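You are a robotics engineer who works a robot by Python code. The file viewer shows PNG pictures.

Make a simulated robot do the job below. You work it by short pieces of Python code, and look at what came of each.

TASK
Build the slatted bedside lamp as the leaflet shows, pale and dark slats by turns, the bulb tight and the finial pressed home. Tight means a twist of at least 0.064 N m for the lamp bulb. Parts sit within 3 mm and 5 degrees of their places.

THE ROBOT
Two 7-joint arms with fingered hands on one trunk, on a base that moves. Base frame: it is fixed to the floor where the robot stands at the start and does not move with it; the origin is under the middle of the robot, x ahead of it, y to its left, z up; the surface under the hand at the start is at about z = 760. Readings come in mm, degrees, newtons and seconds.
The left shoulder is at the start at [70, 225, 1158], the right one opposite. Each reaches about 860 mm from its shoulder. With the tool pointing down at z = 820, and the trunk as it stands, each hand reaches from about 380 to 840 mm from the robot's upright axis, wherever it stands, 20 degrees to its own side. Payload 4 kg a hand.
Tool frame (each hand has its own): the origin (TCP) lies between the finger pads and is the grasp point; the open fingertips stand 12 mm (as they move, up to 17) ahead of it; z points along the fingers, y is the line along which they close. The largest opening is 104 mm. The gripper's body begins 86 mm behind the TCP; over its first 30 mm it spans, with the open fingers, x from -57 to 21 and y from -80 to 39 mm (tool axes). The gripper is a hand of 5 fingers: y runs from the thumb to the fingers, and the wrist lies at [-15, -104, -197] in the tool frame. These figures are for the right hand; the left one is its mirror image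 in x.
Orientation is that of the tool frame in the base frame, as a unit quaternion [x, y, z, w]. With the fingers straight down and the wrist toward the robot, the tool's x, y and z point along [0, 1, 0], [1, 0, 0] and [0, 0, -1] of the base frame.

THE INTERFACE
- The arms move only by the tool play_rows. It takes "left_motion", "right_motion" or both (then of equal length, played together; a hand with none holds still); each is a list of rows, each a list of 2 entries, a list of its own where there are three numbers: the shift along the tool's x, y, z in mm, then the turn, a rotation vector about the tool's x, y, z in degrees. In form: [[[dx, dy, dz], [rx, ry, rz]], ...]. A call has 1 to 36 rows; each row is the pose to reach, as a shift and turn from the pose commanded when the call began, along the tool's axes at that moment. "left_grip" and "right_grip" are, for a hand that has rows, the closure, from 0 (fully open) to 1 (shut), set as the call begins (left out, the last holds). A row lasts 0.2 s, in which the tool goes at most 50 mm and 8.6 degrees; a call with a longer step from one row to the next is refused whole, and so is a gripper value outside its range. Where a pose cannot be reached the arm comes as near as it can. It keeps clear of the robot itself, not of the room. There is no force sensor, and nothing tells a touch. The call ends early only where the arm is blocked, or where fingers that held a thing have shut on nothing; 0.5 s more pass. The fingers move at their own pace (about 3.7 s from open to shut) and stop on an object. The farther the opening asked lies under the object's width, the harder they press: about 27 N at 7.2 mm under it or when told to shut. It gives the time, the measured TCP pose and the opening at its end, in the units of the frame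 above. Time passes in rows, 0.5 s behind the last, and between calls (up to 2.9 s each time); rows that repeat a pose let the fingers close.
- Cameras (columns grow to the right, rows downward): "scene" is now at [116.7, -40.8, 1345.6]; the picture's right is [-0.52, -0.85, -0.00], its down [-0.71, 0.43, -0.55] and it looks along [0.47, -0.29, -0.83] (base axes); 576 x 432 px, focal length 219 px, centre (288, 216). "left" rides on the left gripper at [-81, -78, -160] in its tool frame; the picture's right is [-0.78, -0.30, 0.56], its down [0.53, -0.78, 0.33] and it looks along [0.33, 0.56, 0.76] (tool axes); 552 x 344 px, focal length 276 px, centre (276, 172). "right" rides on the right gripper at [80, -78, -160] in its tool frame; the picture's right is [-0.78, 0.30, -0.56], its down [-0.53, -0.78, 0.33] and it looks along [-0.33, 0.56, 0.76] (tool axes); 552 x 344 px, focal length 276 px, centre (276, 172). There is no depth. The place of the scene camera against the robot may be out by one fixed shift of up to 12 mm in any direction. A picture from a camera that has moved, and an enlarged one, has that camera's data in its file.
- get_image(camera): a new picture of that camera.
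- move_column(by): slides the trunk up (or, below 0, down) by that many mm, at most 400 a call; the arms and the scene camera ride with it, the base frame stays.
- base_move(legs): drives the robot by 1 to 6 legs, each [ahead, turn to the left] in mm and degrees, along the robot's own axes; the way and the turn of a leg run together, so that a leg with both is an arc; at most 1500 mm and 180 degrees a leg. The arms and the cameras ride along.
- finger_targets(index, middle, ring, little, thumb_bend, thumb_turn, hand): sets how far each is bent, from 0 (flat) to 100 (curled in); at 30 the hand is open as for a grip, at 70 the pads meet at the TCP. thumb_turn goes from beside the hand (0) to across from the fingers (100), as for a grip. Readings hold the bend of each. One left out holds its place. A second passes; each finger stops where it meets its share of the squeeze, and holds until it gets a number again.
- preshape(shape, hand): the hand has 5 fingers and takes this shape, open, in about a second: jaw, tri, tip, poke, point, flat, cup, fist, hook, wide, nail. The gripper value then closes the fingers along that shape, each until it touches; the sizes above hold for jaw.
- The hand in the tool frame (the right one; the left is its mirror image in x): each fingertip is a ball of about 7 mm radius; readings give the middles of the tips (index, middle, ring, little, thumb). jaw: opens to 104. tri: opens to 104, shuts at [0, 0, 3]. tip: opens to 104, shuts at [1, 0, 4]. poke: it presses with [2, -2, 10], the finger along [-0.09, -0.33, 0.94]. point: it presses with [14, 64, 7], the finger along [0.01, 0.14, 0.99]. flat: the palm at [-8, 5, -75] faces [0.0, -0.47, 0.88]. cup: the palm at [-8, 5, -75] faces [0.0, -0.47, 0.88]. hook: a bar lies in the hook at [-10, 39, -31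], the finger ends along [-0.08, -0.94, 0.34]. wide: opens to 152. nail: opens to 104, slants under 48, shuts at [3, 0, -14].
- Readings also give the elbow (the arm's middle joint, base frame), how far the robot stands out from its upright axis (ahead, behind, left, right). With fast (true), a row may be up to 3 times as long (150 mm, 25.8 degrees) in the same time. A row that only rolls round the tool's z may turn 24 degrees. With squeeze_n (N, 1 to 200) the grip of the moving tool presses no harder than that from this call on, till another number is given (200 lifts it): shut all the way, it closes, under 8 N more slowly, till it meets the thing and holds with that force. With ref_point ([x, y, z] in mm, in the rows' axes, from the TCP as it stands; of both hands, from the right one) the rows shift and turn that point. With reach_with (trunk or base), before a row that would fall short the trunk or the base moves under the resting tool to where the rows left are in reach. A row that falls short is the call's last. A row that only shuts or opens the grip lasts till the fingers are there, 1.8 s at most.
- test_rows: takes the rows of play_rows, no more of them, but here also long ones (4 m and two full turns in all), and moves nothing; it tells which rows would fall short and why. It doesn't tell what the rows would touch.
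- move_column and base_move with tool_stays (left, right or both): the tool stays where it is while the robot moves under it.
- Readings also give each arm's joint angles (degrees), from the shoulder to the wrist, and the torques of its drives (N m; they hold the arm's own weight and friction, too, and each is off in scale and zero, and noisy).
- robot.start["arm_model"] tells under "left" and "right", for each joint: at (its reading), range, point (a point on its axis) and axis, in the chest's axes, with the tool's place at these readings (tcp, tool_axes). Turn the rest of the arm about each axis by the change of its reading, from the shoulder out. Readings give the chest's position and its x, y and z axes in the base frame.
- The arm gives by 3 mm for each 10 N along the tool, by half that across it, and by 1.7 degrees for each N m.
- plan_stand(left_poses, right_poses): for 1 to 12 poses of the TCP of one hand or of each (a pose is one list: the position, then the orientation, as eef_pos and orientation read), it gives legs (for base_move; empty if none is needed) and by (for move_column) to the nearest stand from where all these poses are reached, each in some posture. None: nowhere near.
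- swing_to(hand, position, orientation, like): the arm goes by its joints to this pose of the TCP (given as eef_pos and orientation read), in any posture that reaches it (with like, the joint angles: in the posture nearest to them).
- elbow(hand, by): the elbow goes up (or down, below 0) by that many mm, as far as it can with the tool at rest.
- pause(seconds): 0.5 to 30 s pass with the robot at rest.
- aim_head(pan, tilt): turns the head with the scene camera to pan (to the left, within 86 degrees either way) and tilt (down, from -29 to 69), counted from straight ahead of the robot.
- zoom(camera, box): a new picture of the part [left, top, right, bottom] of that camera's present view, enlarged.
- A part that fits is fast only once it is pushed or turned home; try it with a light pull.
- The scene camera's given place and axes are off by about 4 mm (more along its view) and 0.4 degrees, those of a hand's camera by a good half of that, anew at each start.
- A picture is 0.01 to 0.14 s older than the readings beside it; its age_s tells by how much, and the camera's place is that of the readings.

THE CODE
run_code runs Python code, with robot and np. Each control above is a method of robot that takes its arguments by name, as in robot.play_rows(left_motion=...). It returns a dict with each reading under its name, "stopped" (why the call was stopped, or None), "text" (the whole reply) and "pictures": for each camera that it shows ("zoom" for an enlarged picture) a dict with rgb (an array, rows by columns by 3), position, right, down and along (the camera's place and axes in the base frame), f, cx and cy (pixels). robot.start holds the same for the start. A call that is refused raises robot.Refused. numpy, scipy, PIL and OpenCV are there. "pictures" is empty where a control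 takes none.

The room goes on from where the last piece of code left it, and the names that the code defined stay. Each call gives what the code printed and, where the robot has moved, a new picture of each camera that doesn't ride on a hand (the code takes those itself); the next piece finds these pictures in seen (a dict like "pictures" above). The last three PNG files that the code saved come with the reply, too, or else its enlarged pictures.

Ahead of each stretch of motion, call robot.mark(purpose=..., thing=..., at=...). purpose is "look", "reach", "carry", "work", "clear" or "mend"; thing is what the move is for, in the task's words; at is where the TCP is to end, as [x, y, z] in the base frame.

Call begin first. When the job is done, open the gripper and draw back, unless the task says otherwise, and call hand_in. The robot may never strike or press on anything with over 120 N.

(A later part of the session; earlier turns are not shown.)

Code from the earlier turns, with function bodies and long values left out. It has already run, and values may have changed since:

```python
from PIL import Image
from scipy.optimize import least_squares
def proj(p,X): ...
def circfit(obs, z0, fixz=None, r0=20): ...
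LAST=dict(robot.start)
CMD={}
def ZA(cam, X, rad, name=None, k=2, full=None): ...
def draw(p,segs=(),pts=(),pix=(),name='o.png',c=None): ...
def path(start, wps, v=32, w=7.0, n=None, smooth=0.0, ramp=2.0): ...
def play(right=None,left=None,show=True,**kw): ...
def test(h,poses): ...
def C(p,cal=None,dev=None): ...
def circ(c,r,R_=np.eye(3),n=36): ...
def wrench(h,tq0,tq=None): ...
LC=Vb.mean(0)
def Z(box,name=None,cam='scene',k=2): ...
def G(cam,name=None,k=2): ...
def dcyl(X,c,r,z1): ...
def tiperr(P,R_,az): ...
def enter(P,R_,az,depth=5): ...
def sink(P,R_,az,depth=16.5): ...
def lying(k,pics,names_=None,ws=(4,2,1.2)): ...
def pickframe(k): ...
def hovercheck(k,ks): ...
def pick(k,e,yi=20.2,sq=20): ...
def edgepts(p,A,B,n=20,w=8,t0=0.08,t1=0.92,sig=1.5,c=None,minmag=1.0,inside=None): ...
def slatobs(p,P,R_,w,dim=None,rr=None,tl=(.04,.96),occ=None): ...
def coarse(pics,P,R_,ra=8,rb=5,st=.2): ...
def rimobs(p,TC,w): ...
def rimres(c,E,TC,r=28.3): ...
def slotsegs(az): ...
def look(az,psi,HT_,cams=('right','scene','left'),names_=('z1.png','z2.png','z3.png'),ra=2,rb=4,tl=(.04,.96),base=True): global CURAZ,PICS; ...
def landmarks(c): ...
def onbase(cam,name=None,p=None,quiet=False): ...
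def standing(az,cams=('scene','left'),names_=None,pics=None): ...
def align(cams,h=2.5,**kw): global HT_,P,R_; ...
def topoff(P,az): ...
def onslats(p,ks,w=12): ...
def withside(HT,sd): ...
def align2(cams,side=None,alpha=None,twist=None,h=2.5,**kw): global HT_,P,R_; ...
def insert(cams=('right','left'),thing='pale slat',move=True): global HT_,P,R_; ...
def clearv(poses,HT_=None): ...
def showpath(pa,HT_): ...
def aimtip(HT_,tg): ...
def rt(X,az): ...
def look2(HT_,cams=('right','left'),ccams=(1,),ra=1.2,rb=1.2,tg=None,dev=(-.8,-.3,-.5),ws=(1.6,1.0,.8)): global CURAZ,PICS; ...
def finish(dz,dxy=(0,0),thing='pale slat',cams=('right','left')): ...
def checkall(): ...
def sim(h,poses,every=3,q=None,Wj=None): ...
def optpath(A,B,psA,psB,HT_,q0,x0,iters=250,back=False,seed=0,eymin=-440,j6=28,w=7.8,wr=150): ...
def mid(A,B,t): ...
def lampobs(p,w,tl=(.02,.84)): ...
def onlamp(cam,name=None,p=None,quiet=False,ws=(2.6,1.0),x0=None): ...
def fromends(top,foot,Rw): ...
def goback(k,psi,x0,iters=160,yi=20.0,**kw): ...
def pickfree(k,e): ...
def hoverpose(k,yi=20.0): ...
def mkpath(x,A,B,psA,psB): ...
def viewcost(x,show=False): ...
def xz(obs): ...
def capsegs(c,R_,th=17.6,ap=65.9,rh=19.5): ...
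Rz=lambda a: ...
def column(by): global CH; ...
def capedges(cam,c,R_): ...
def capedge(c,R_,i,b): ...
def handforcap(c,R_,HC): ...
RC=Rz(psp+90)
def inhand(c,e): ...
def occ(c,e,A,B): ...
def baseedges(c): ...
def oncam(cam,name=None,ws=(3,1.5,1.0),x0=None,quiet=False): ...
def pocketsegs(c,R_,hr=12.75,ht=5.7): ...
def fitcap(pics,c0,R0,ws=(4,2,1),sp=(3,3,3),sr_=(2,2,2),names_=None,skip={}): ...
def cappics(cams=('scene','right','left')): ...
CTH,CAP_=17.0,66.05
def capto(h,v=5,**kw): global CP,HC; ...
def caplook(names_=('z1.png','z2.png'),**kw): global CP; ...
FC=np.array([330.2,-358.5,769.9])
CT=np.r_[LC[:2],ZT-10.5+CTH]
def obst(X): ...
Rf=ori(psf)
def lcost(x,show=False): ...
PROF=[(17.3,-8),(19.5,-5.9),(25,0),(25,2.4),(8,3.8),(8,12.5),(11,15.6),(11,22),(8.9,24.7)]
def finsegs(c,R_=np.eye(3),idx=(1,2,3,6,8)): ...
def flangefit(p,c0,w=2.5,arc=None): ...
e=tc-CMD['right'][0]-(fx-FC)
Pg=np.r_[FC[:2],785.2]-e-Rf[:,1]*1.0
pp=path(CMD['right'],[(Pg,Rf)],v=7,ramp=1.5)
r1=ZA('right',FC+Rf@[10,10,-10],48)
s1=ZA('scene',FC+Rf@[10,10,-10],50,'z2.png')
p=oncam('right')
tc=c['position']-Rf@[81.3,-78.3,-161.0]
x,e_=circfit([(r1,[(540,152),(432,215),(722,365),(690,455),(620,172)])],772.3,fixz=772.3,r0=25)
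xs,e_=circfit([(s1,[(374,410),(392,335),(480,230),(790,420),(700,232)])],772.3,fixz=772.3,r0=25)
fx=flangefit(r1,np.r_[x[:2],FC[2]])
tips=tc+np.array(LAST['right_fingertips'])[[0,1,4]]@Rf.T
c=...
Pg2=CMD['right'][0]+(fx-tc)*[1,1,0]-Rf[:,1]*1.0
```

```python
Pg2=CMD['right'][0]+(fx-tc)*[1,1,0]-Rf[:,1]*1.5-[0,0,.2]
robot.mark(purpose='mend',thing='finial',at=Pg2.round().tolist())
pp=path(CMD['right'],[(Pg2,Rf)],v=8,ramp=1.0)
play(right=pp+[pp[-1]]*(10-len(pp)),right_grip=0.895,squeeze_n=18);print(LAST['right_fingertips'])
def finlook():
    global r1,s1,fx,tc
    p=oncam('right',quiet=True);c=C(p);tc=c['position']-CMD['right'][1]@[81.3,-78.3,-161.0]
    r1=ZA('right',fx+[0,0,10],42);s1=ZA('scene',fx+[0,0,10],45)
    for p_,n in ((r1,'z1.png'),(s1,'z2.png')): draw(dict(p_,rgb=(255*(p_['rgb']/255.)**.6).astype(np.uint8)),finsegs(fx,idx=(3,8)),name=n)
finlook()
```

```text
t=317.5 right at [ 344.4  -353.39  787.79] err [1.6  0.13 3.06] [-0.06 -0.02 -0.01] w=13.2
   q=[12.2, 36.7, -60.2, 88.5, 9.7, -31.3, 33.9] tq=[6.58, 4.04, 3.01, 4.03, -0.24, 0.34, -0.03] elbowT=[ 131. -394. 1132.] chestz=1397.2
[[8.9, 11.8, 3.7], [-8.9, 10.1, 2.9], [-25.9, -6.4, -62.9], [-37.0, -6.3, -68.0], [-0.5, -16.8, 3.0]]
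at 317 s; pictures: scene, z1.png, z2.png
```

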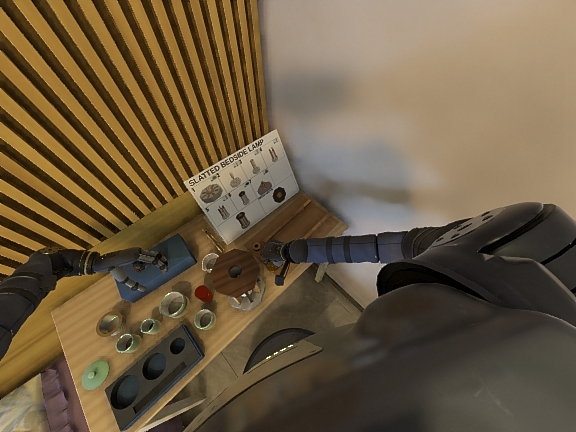

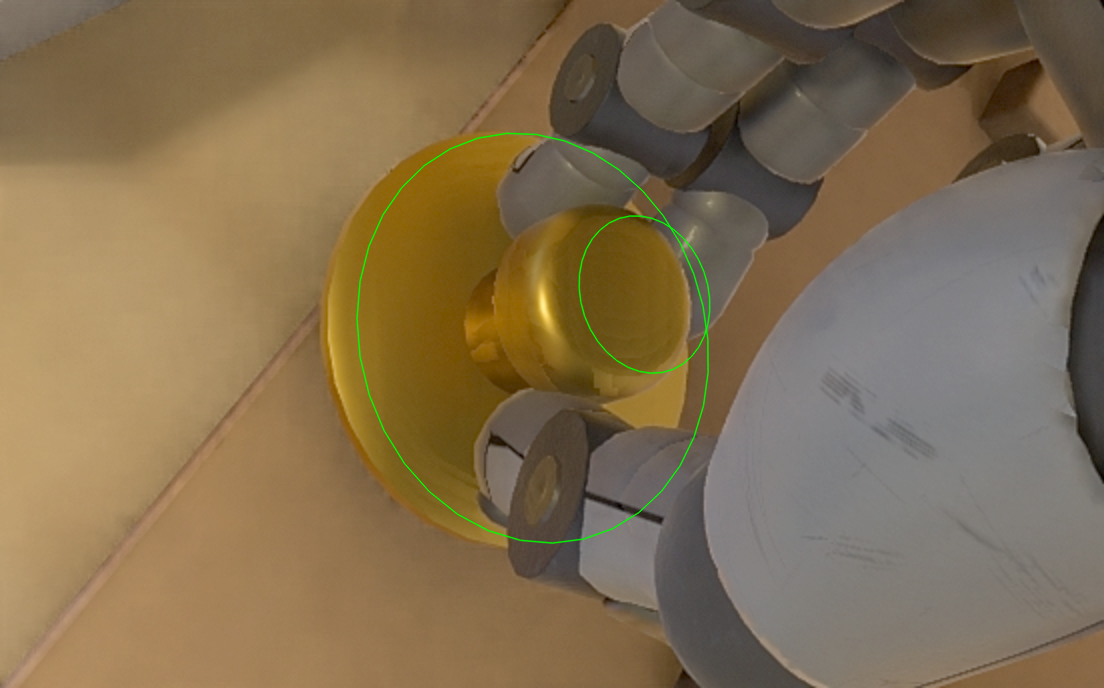

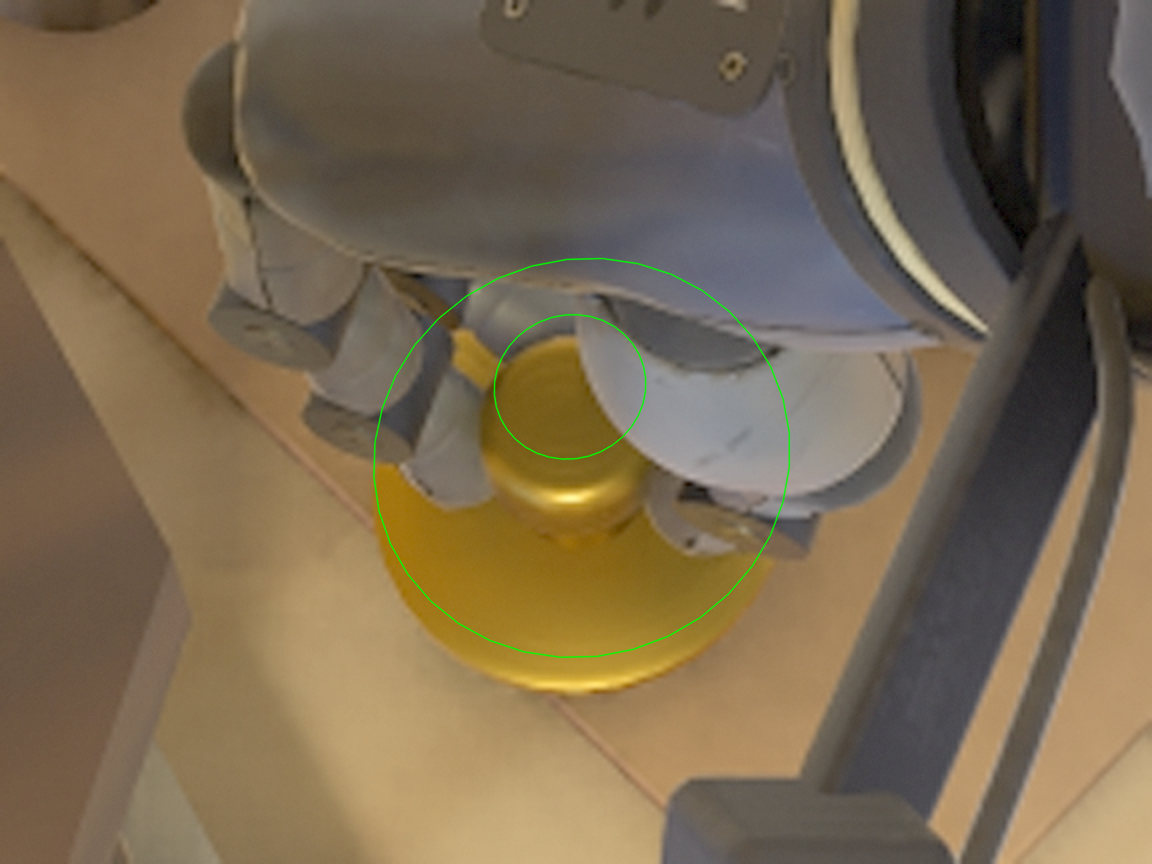

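```python
fx=flangefit(r1,fx+Rf[:,0]*3);FT=Rf.T@(fx-tc);print('finial in tool',FT,tc-CMD['right'][0])
p0,R0=CMD['right'];tg=CT+[0,0,16]-Rf@FT;uf=(p0-LC)*[1,1,0];uf/=np.linalg.norm(uf)
pp=path(CMD['right'],[(p0+[0,0,20],Rf,12),(np.r_[LC[:2],1010]+uf*122,Rf),(tg+uf*40+[0,0,12],Rf,22),(tg,Rf,14)],v=30,smooth=2)
Fp=np.array([p+Rf@FT for p,_ in pp]);gap=np.minimum(dcyl(Fp,LC,71.6+25,CT[2]),dcyl(Fp-[0,0,8],LC,71.6+19.5,CT[2]));print(np.round(gap),sim('right',pp,0),np.round(clearv(pp)['hand-cap']))
if test('right',pp) and gap.min()>7:
    robot.mark(purpose='carry',thing='finial',at=(tg-[0,0,16]).round().tolist())
    play(right=pp);print(LAST['right_fingertips'])
    fx=CMD['right'][0]+Rf@FT
    for c_,n in (('right','z1.png'),('scene','z2.png'),('left','z3.png')): ZA(c_,fx,60,n)
```

```text
flange [ 343.26 -351.03   24.8 ] 28 0.29
finial in tool [ 2.76 -0.14 16.92] [ 0.35 -0.27  2.09]
[32. 32. 31. 30. 29. 28. 27. 25. 23. 22. 18. 19. 19. 18. 15. 12. 10.  8.] {'ey': -452, 'er': np.float64(0.001), 'mg': 16, 'j6': 32, 'dq': 5, 'q': array([ 23.,  29., -63., 124.,  11., -78.,  42.]), 'wr': 311} [25. 25. 28. 28. 27. 26. 30. 30. 30. 33. 33. 32. 32. 31. 28. 25. 23. 21.]
18 rows: every row is in reach
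t=321.6 right at [ 393.26 -234.24 1001.39] err [1.5  0.5  1.15] [-0.05  0.04  0.08] w=11.0
   q=[23.8, 29.0, -63.2, 124.2, 10.8, -78.1, 41.9] tq=[8.41, 0.75, 3.95, 5.57, -0.45, 0.73, 0.02] elbowT=[ 200. -366. 1131.] chestz=1397.4
[[9.0, 11.0, 3.3], [-9.0, 9.2, 3.6], [-24.9, -6.0, -62.1], [-35.9, -6.4, -66.8], [-0.5, -16.8, 3.0]]
at 322 s; pictures: scene, z1.png, z2.png, z3.png
```

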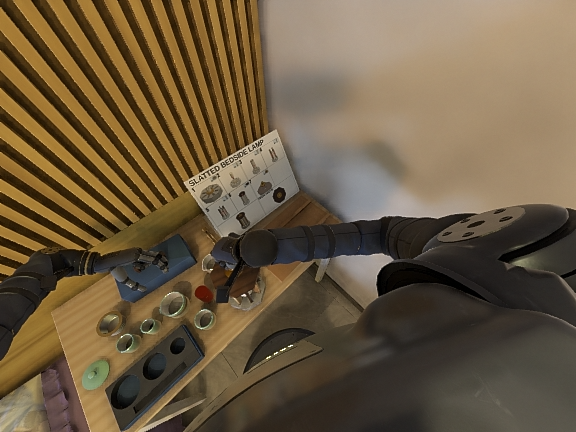

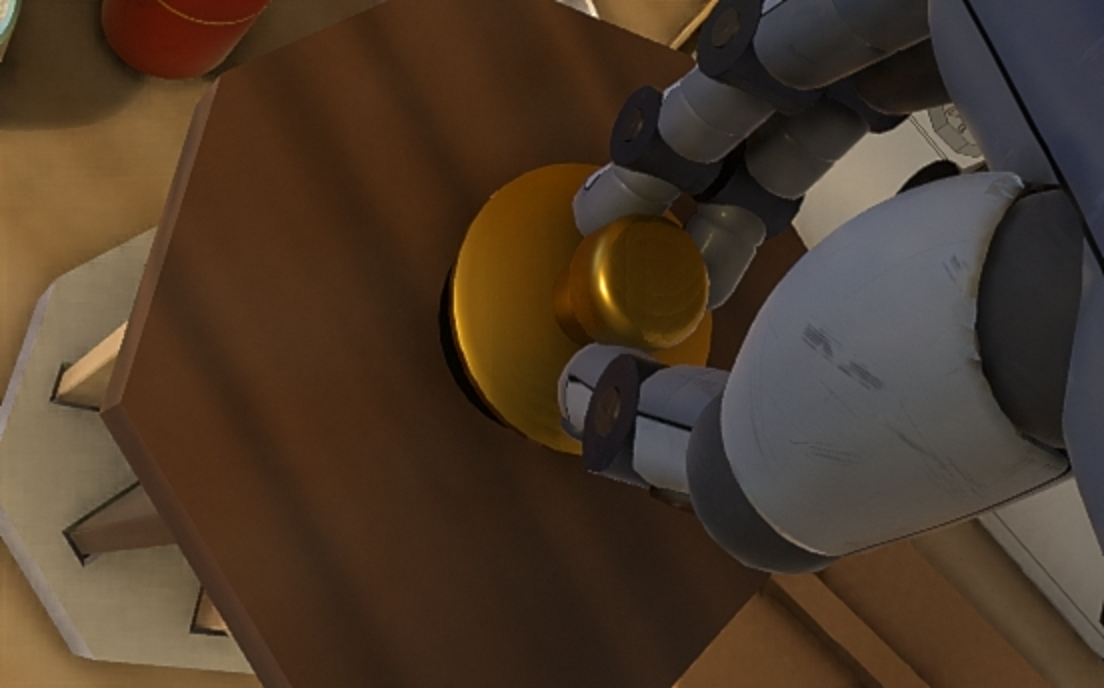

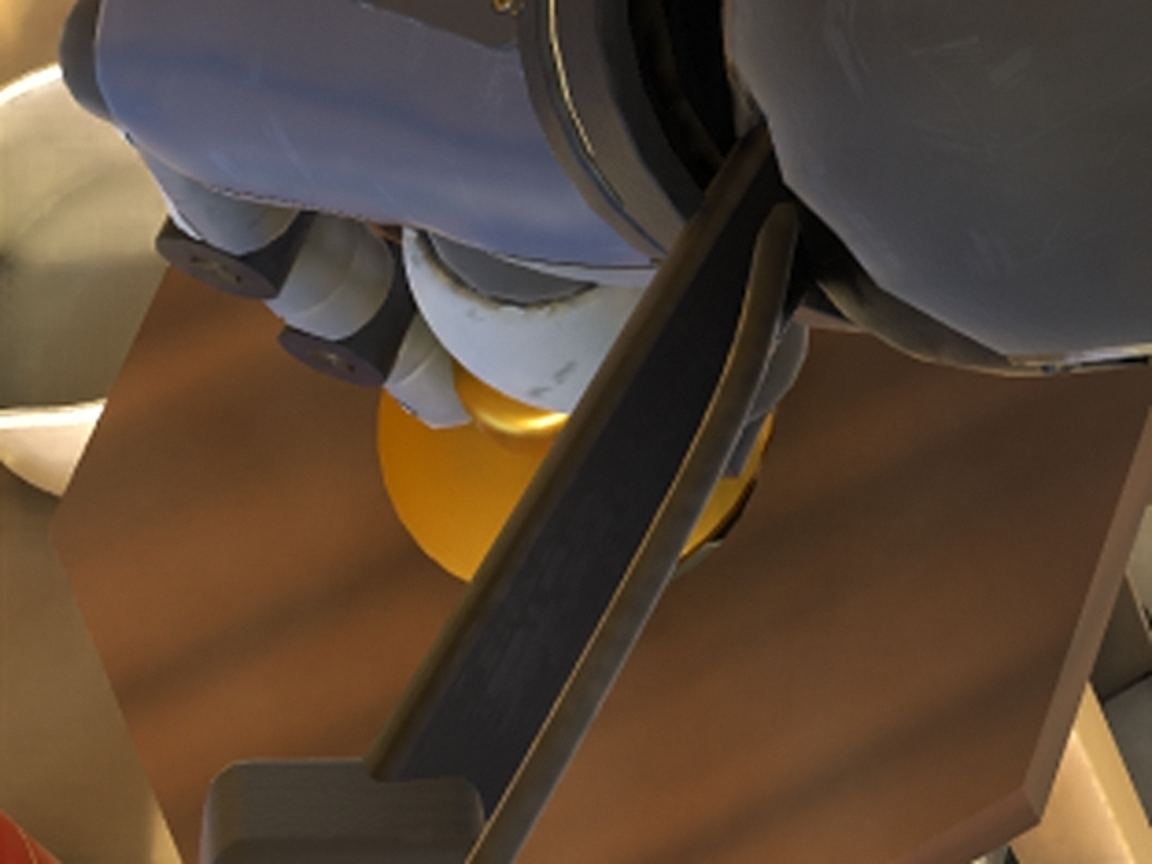

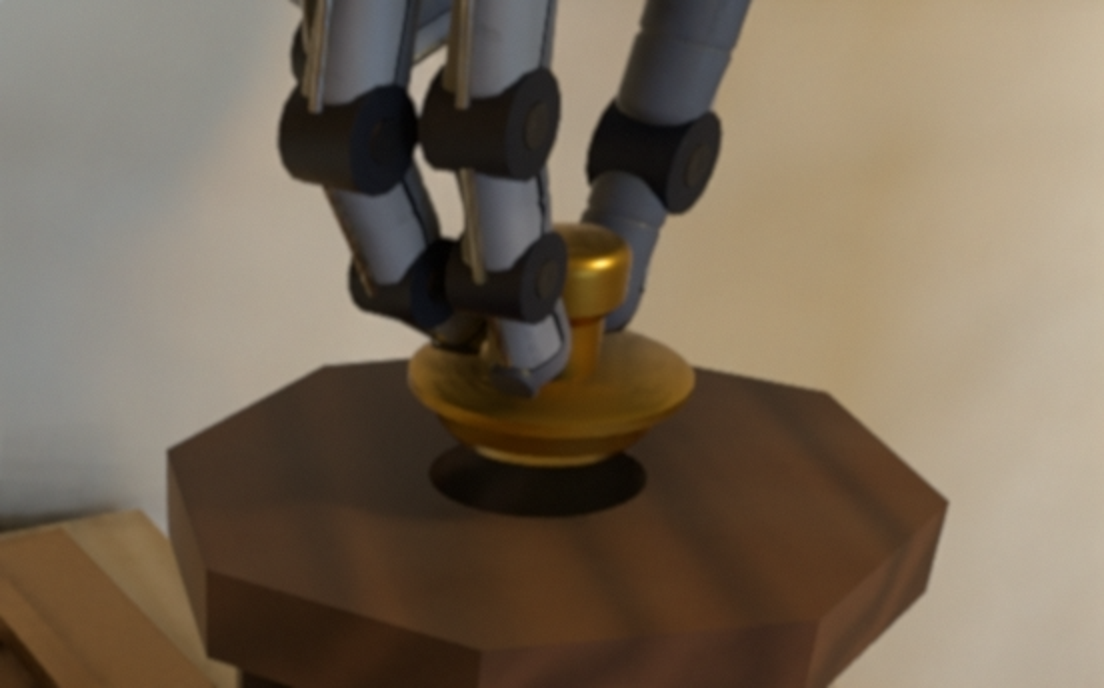

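```python
import inspect
pl=oncam('left');pr=oncam('right')
zl=ZA('left',fx-[0,0,5],42,k=3);draw(zl,finsegs(fx)+circ(CT,20,RC),name='zl.png')
zr=ZA('right',fx-[0,0,5],42,k=3);draw(zr,finsegs(fx)+circ(CT,20,RC),name='zr.png')
zs=ZA('scene',fx-[0,0,5],50,k=3);draw(zs,finsegs(fx)+circ(CT,20,RC),name='zs.png')
print(PROF)
```

```text
left dev [ 0.8  -0.   -1.18  0.07 -0.14  0.05] res [ 0.3  1.2  0.5  1.2 -1.1  1.1 -2.1] [-0.1  0.4  0.2 -0.   0.3 -1.2  0.2 -1.9  0.1  1.9]
right dev [ 0.53  0.81 -0.29  0.04  0.07 -0.02] res [-0.1 -1.3] [-0.3  0.6 -0.9  0.2]
[(17.3, -8), (19.5, -5.9), (25, 0), (25, 2.4), (8, 3.8), (8, 12.5), (11, 15.6), (11, 22), (8.9, 24.7)]
at 322 s; pictures: zl.png, zr.png, zs.png
```

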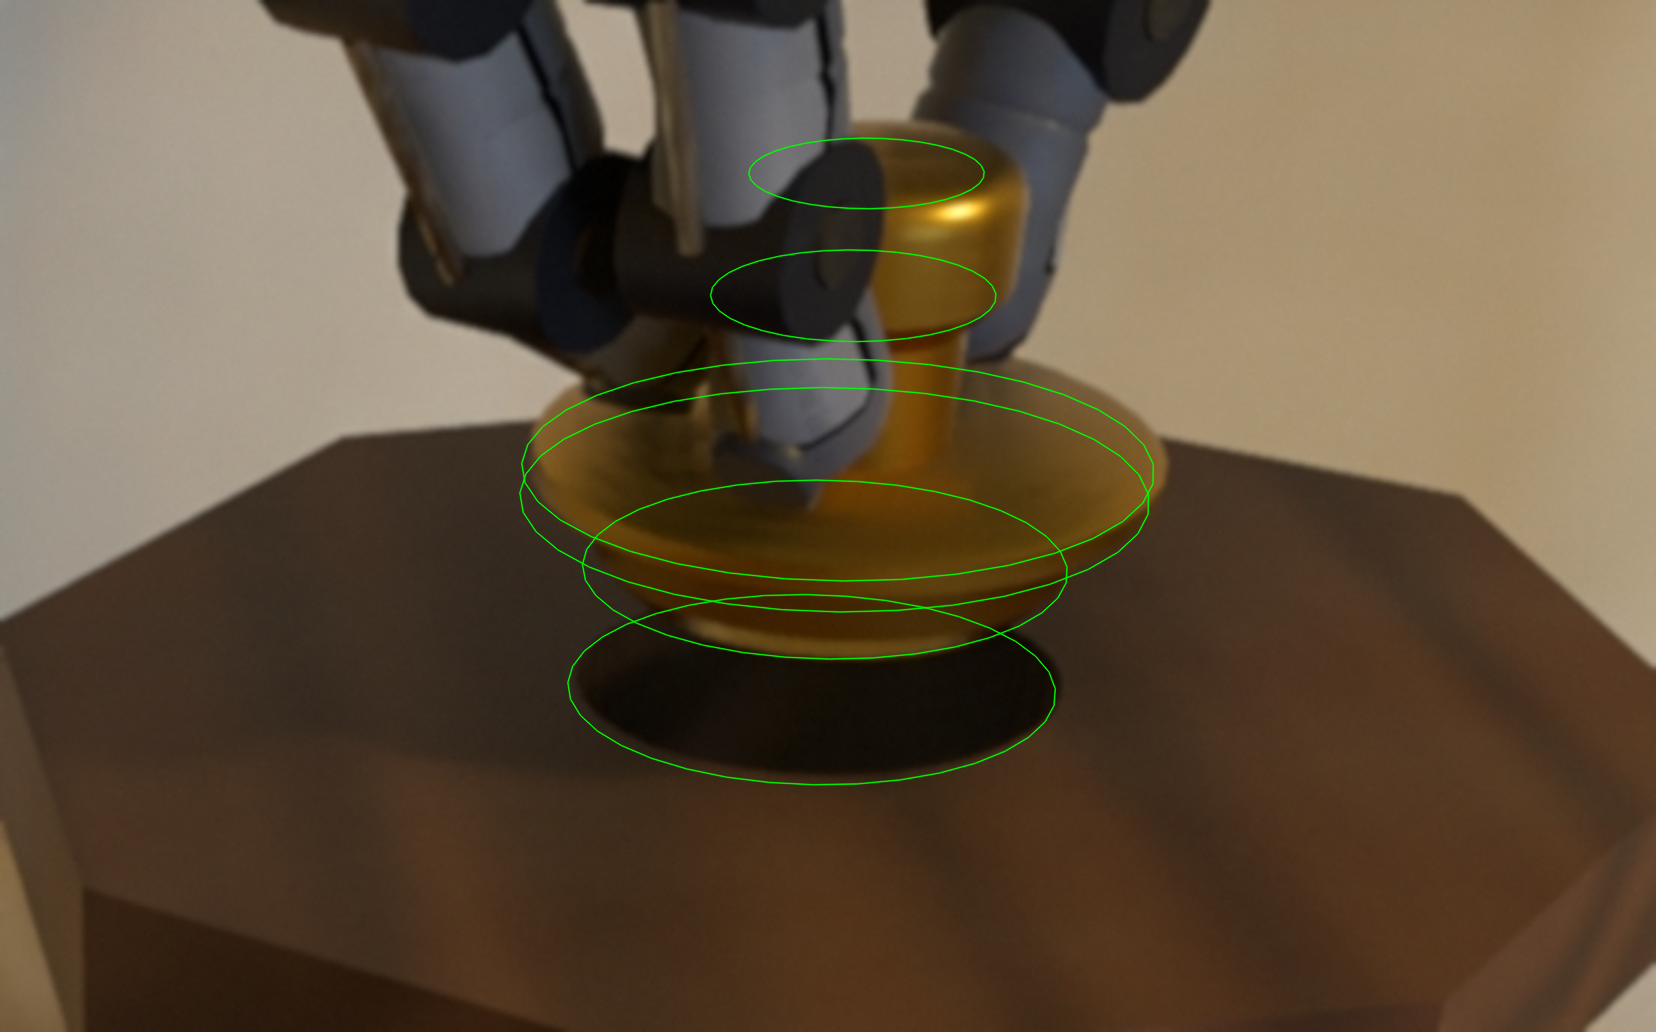

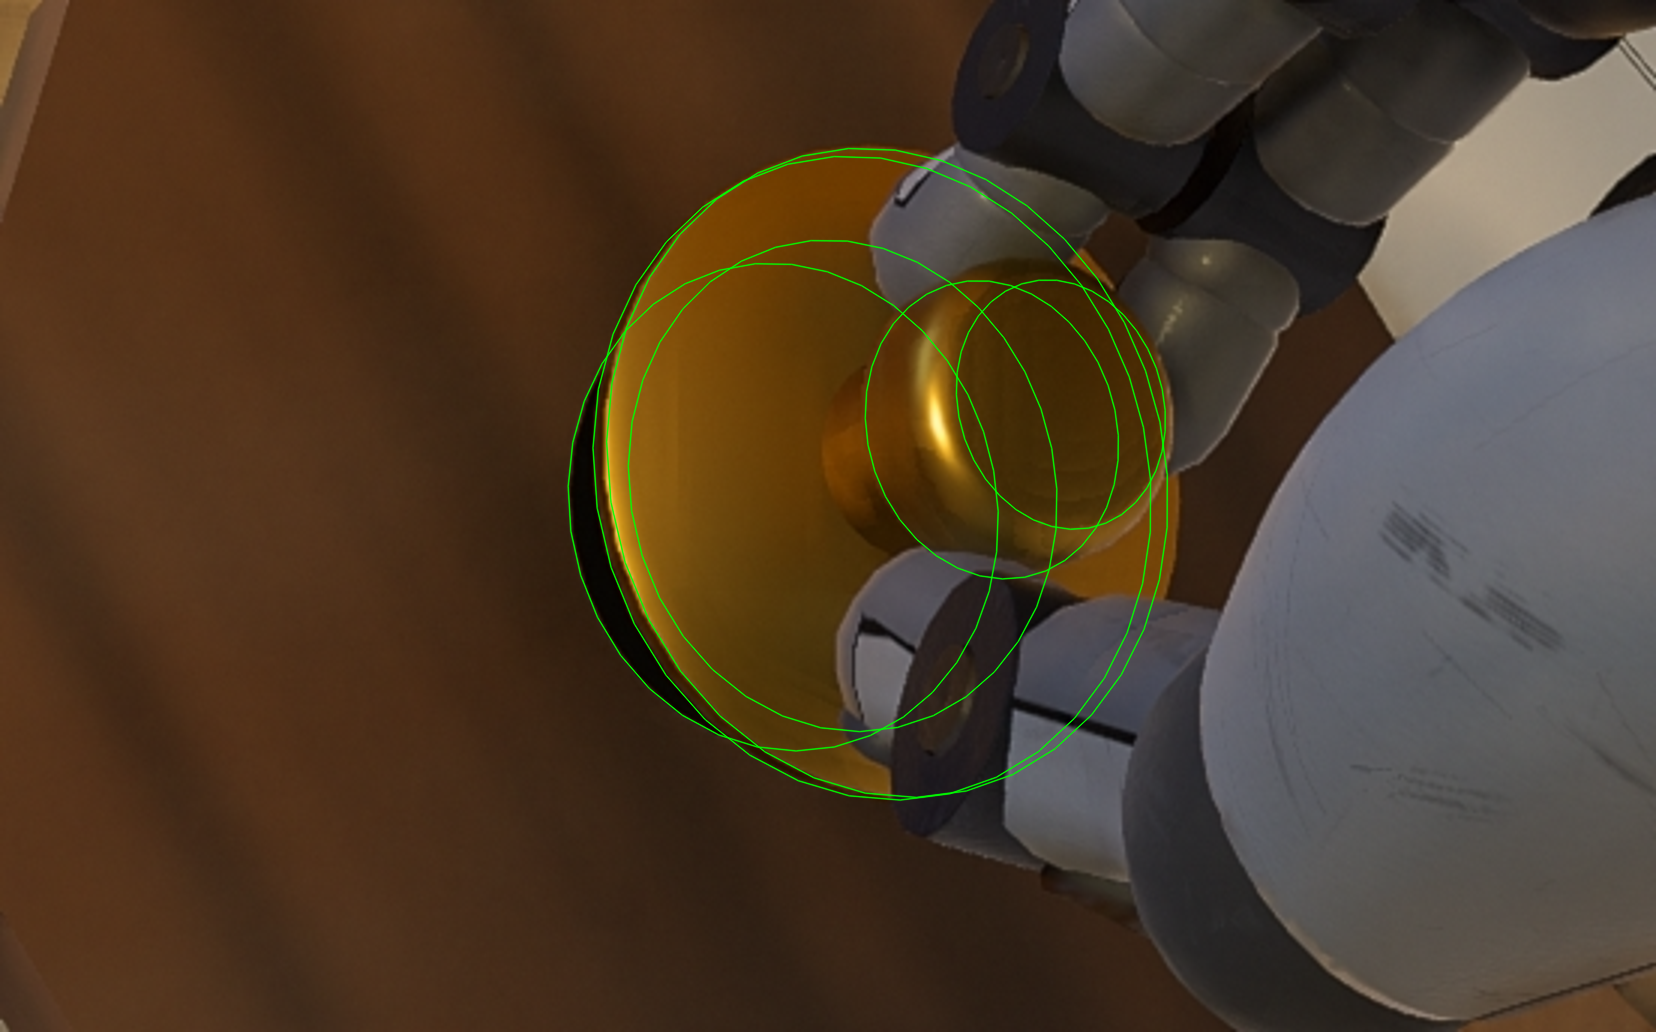

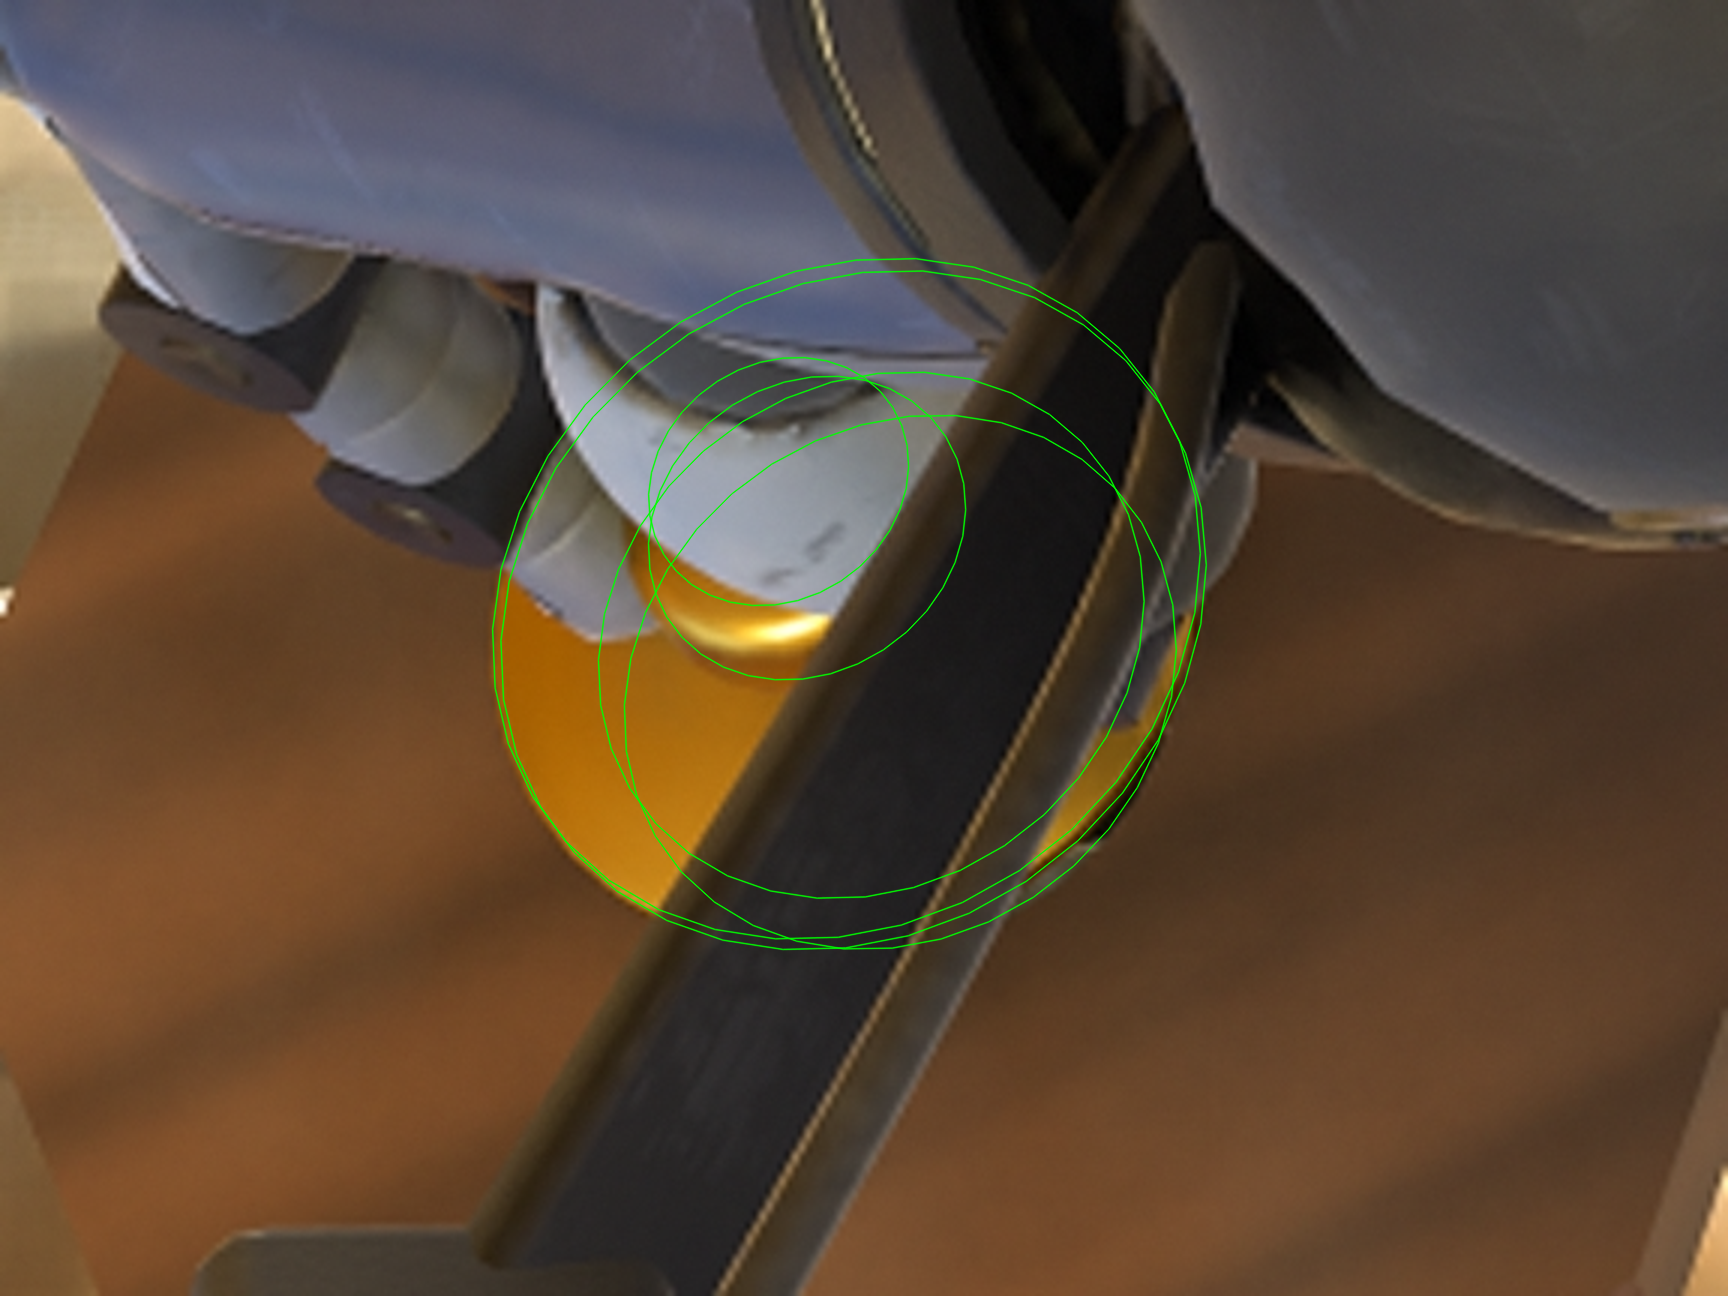

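```python
for z in (zl,zr,zs):
    c=C(z);print(c['position'],c['right'],c['down'],c['f']/((fx-c['position'])@c['along']))
def pj(z,X): return proj(C(z),np.array([X]))[0]
def r_(d):
    X=fx+[0,0,1.2]
    return np.concatenate([pj(zl,X+d)-pj(zl,X)-np.array([13-5,-9+4]),pj(zr,X+d)-pj(zr,X)-np.array([10-0,-3]),pj(zs,X+d)-pj(zs,X)-np.array([-3,-2])])
so=least_squares(r_,np.zeros(3));print(so.x,so.fun)
```

```text
[ 674.73  -25.28 1109.71] [-0.76  0.65 -0.06] [ 0.46  0.47 -0.75] 12.25398255363533
[ 321.62 -147.11 1161.8 ] [ 0.23 -0.8   0.56] [-0.82 -0.47 -0.33] 12.772174169917855
[ 166.05 -102.   1579.04] [-0.92 -0.4  -0.  ] [-0.33  0.77 -0.55] 13.994995457826667
[-0.01  0.13  0.76] [-5.58 -4.12 -6.52  0.7  -0.1   0.04]
at 322 s; pictures: none, as the robot has not moved
```

```python
tq0=np.array(LAST['right_joint torques'],float);print(tq0)
P0=CMD['right'][0].copy()
Pseat=P0-[0,0,16.7]
robot.mark(purpose='carry',thing='finial',at=Pseat.tolist())
play(right=path(CMD['right'],[(Pseat,Rf)],v=3,ramp=1.5))
print(wrench('right',tq0),{k:v for k,v in LAST.items() if 'tip' in k and 'right' in k})
zl=ZA('left',CT+[0,0,8],42,k=3);draw(zl,finsegs(CT,idx=(2,3,8)),name='zl.png')
zl2=ZA('left',CT+[0,0,8],42,'zl2.png',k=3)
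zr=ZA('right',CT+[0,0,8],42,k=3);draw(zr,finsegs(CT,idx=(2,3,8)),name='zr.png')
```

```text
[ 8.41  0.75  3.95  5.57 -0.45  0.73  0.02]
t=323.7 right at [ 390.43 -234.41  986.02] err [-1.34  0.33  2.48] [-0.05 -0.14  0.11] w=11.5
   q=[22.4, 29.5, -63.7, 122.4, 9.4, -75.2, 41.9] tq=[7.27, 1.52, 3.24, 5.06, -0.31, 0.34, -0.01] elbowT=[ 193. -369. 1129.] chestz=1397.4
([-0.445, -1.242, 1.681, 0.019], [0.316, 0.762, 1.104, 0.037]) {'right_fingertips': [[9.1, 10.8, 4.3], [-9.9, 9.9, 3.8], [-25.1, -5.5, -58.4], [-36.5, -7.8, -64.0], [-0.8, -18.1, 3.2]]}
at 324 s; pictures: scene, zl.png, zl2.png, zr.png
```

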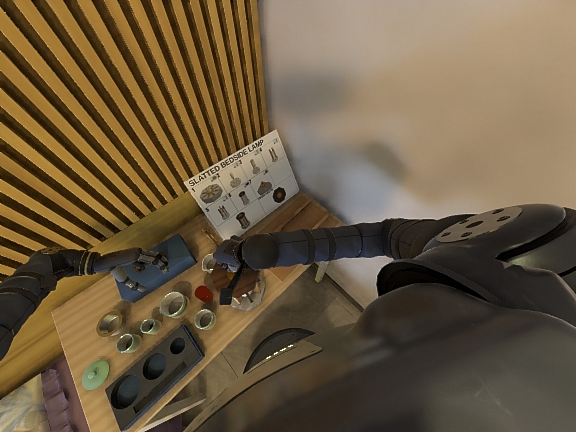

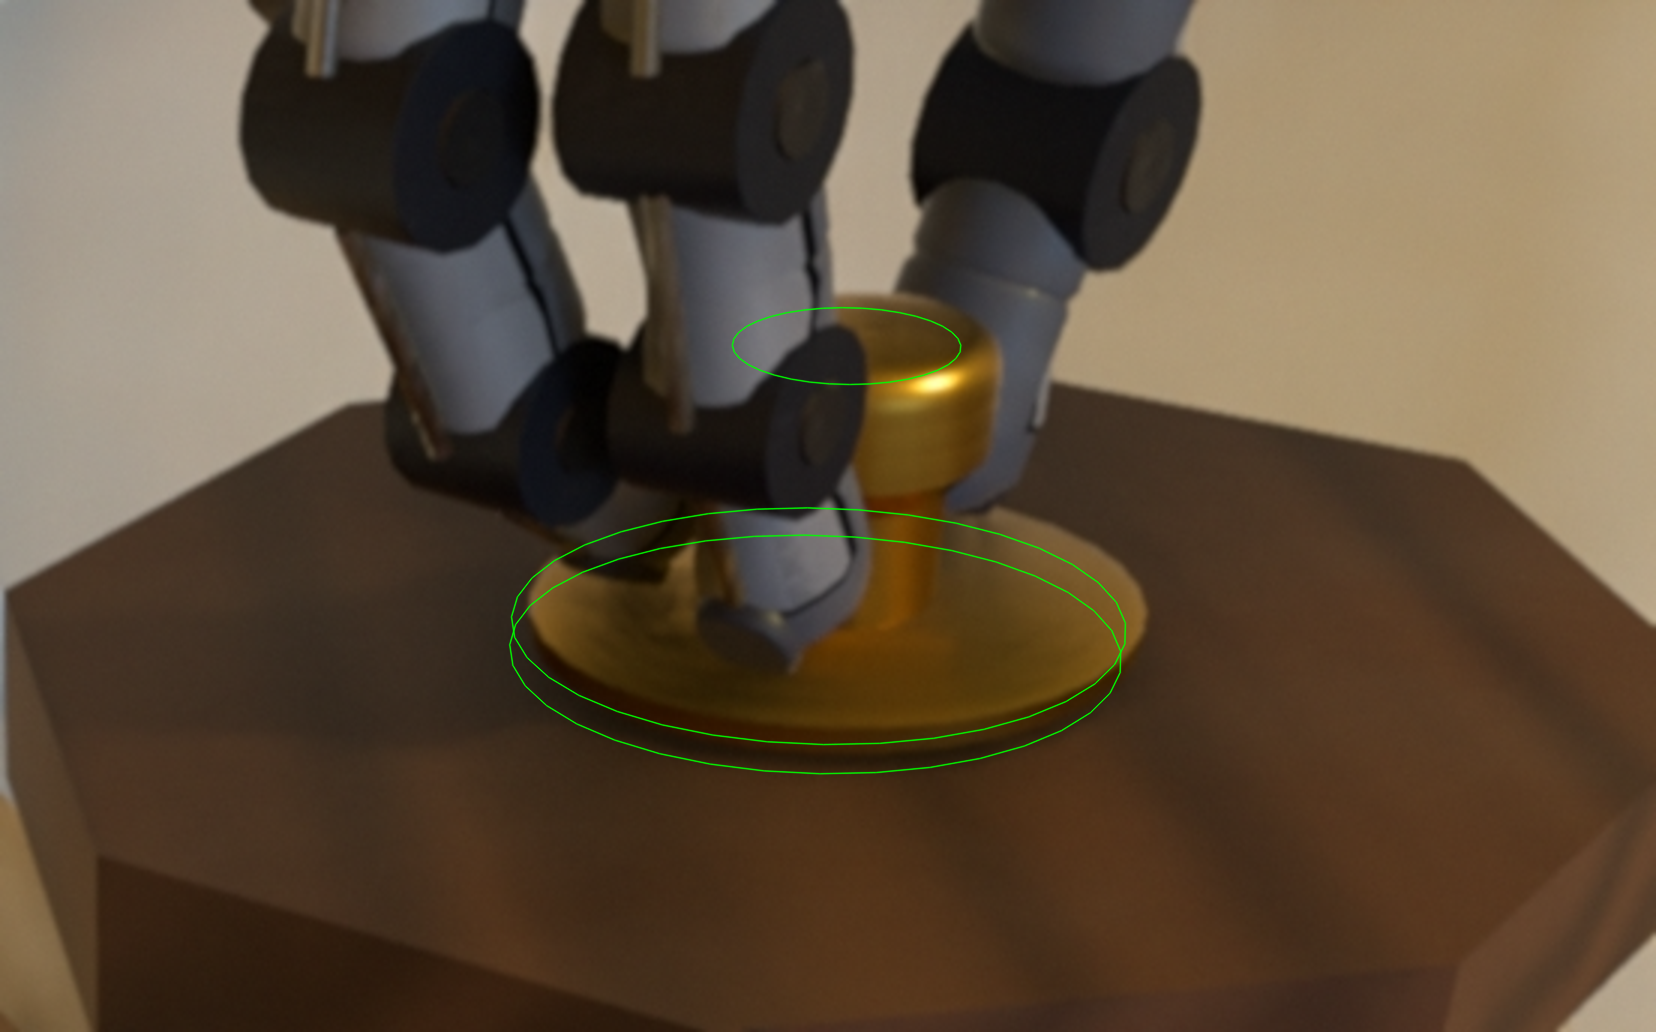

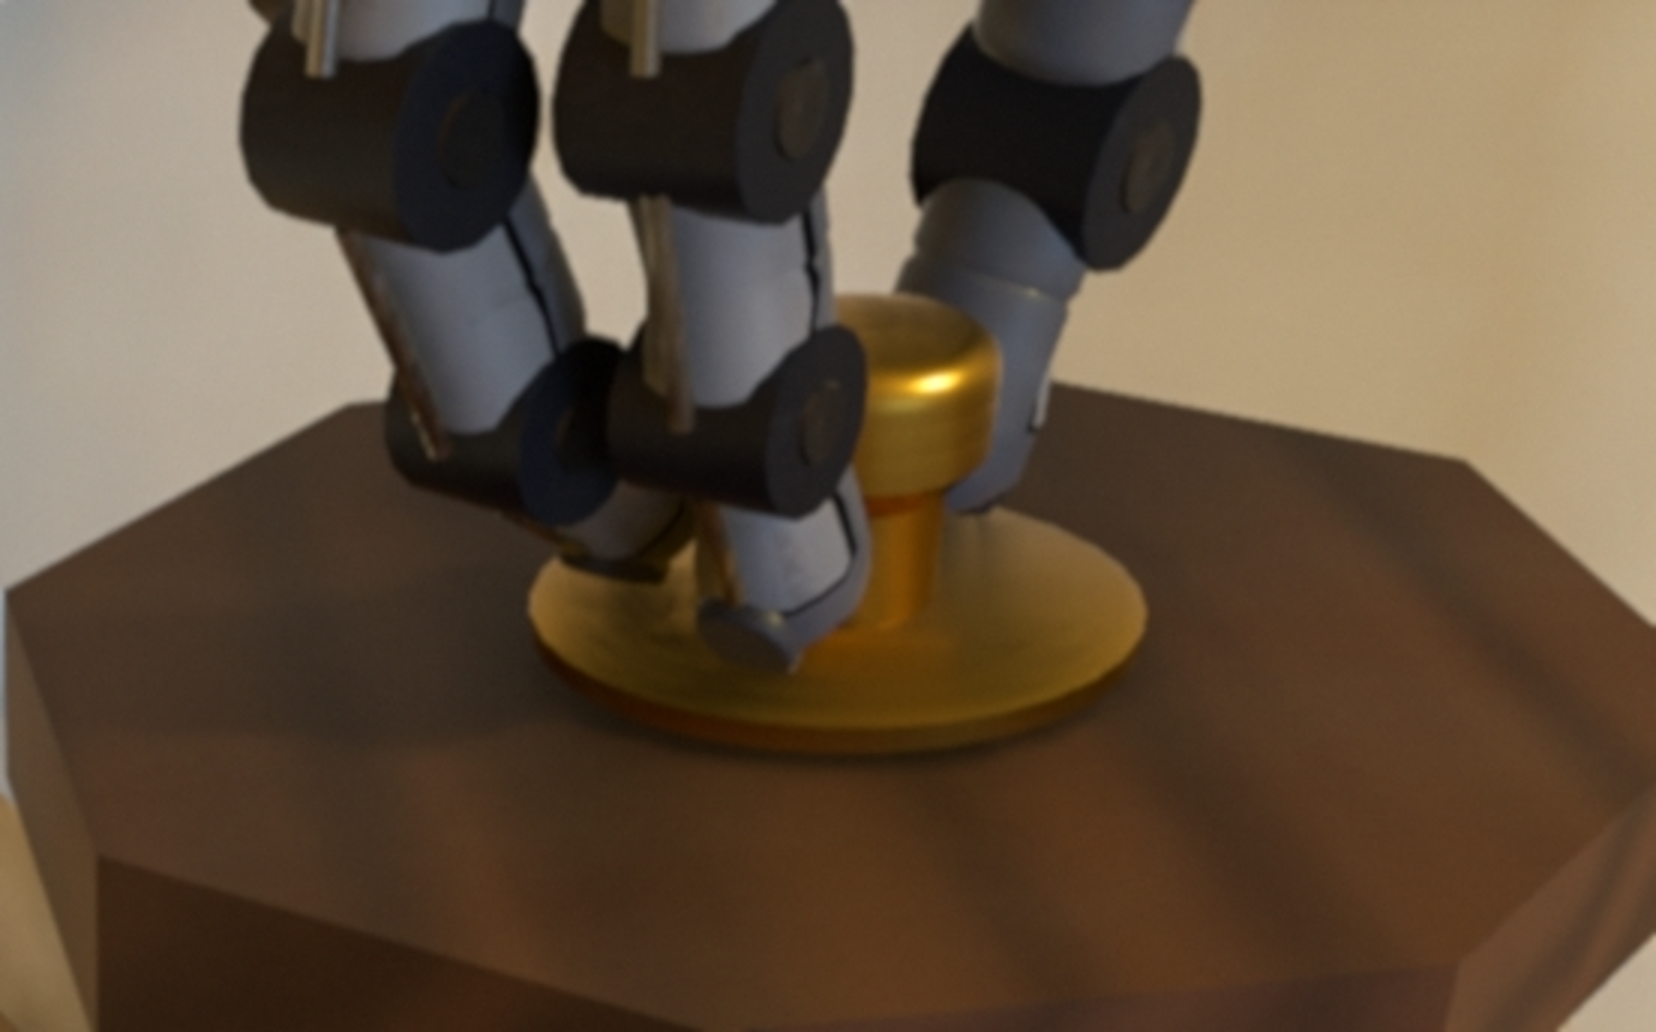

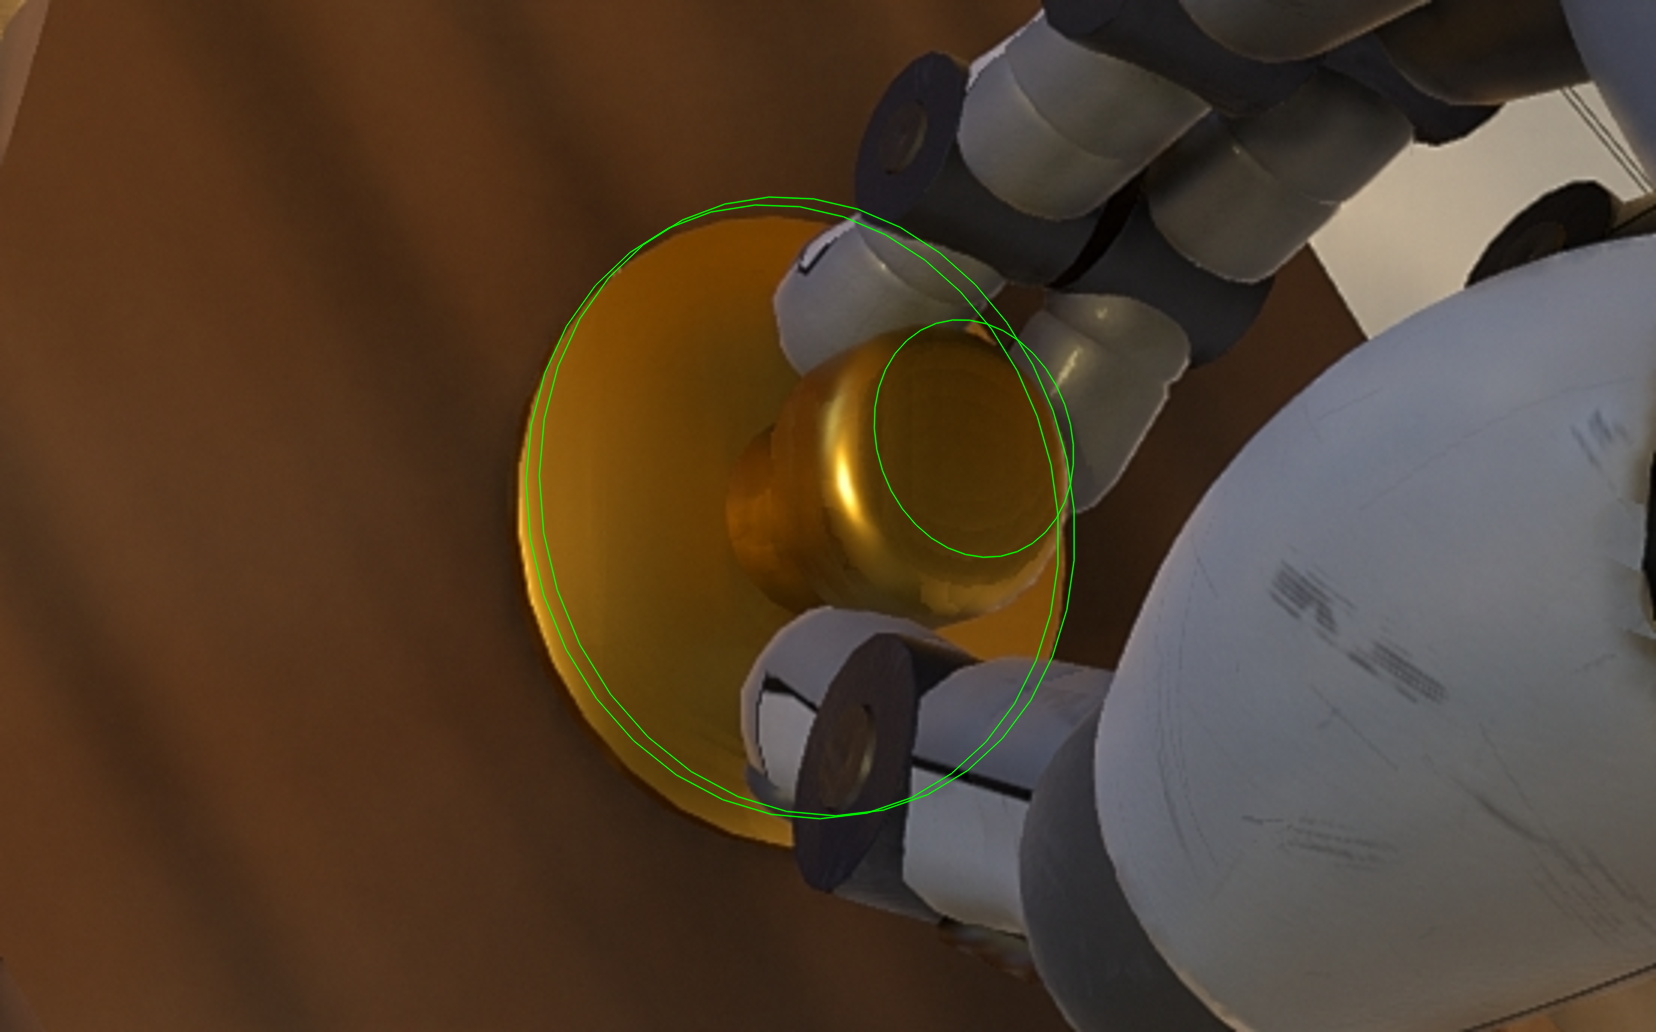

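```python
pf=G('left',k=1);c=C(pf);P=proj(c,np.array([CT+[0,0,8]]))[0];BX=[int(P[0]-54),int(P[1]-34),int(P[0]+54),int(P[1]+34)];print(BX)
a0=Z(BX,None,'left',3)
Pp=Pseat+[1.0,-0.3,-7]
robot.mark(purpose='work',thing='finial',at=Pp.tolist())
play(right=path(CMD['right'],[(Pp,Rf)],v=2,ramp=1.0))
print(wrench('right',tq0),LAST['right_fingertips'])
a1=Z(BX,None,'left',3)
draw(a0,finsegs(CT,idx=(2,3,8))+capsegs(CT,RC,CTH,CAP_),name='a0.png');draw(a1,finsegs(CT,idx=(2,3,8))+capsegs(CT,RC,CTH,CAP_),name='a1.png');draw(a1,[],name='a2.png')
```

```text
[292, 35, 400, 103]
t=325.2 right at [ 392.94 -234.17  984.67] err [0.18 0.87 8.13] [ 0.1  -0.36  0.13] w=10.9
   q=[22.3, 29.3, -63.7, 121.9, 9.3, -74.5, 41.8] tq=[5.04, 3.2, 1.15, 1.63, 0.28, -0.54, -0.16] elbowT=[ 191. -365. 1127.] chestz=1399.1
([-0.681, -1.599, 11.004, -0.048], [0.316, 0.765, 1.108, 0.037]) [[9.1, 10.8, 4.3], [-8.7, 9.2, 2.8], [-24.9, -6.1, -59.0], [-35.3, -7.6, -66.2], [-0.8, -18.1, 3.2]]
at 325 s; pictures: scene, a0.png, a1.png, a2.png
```

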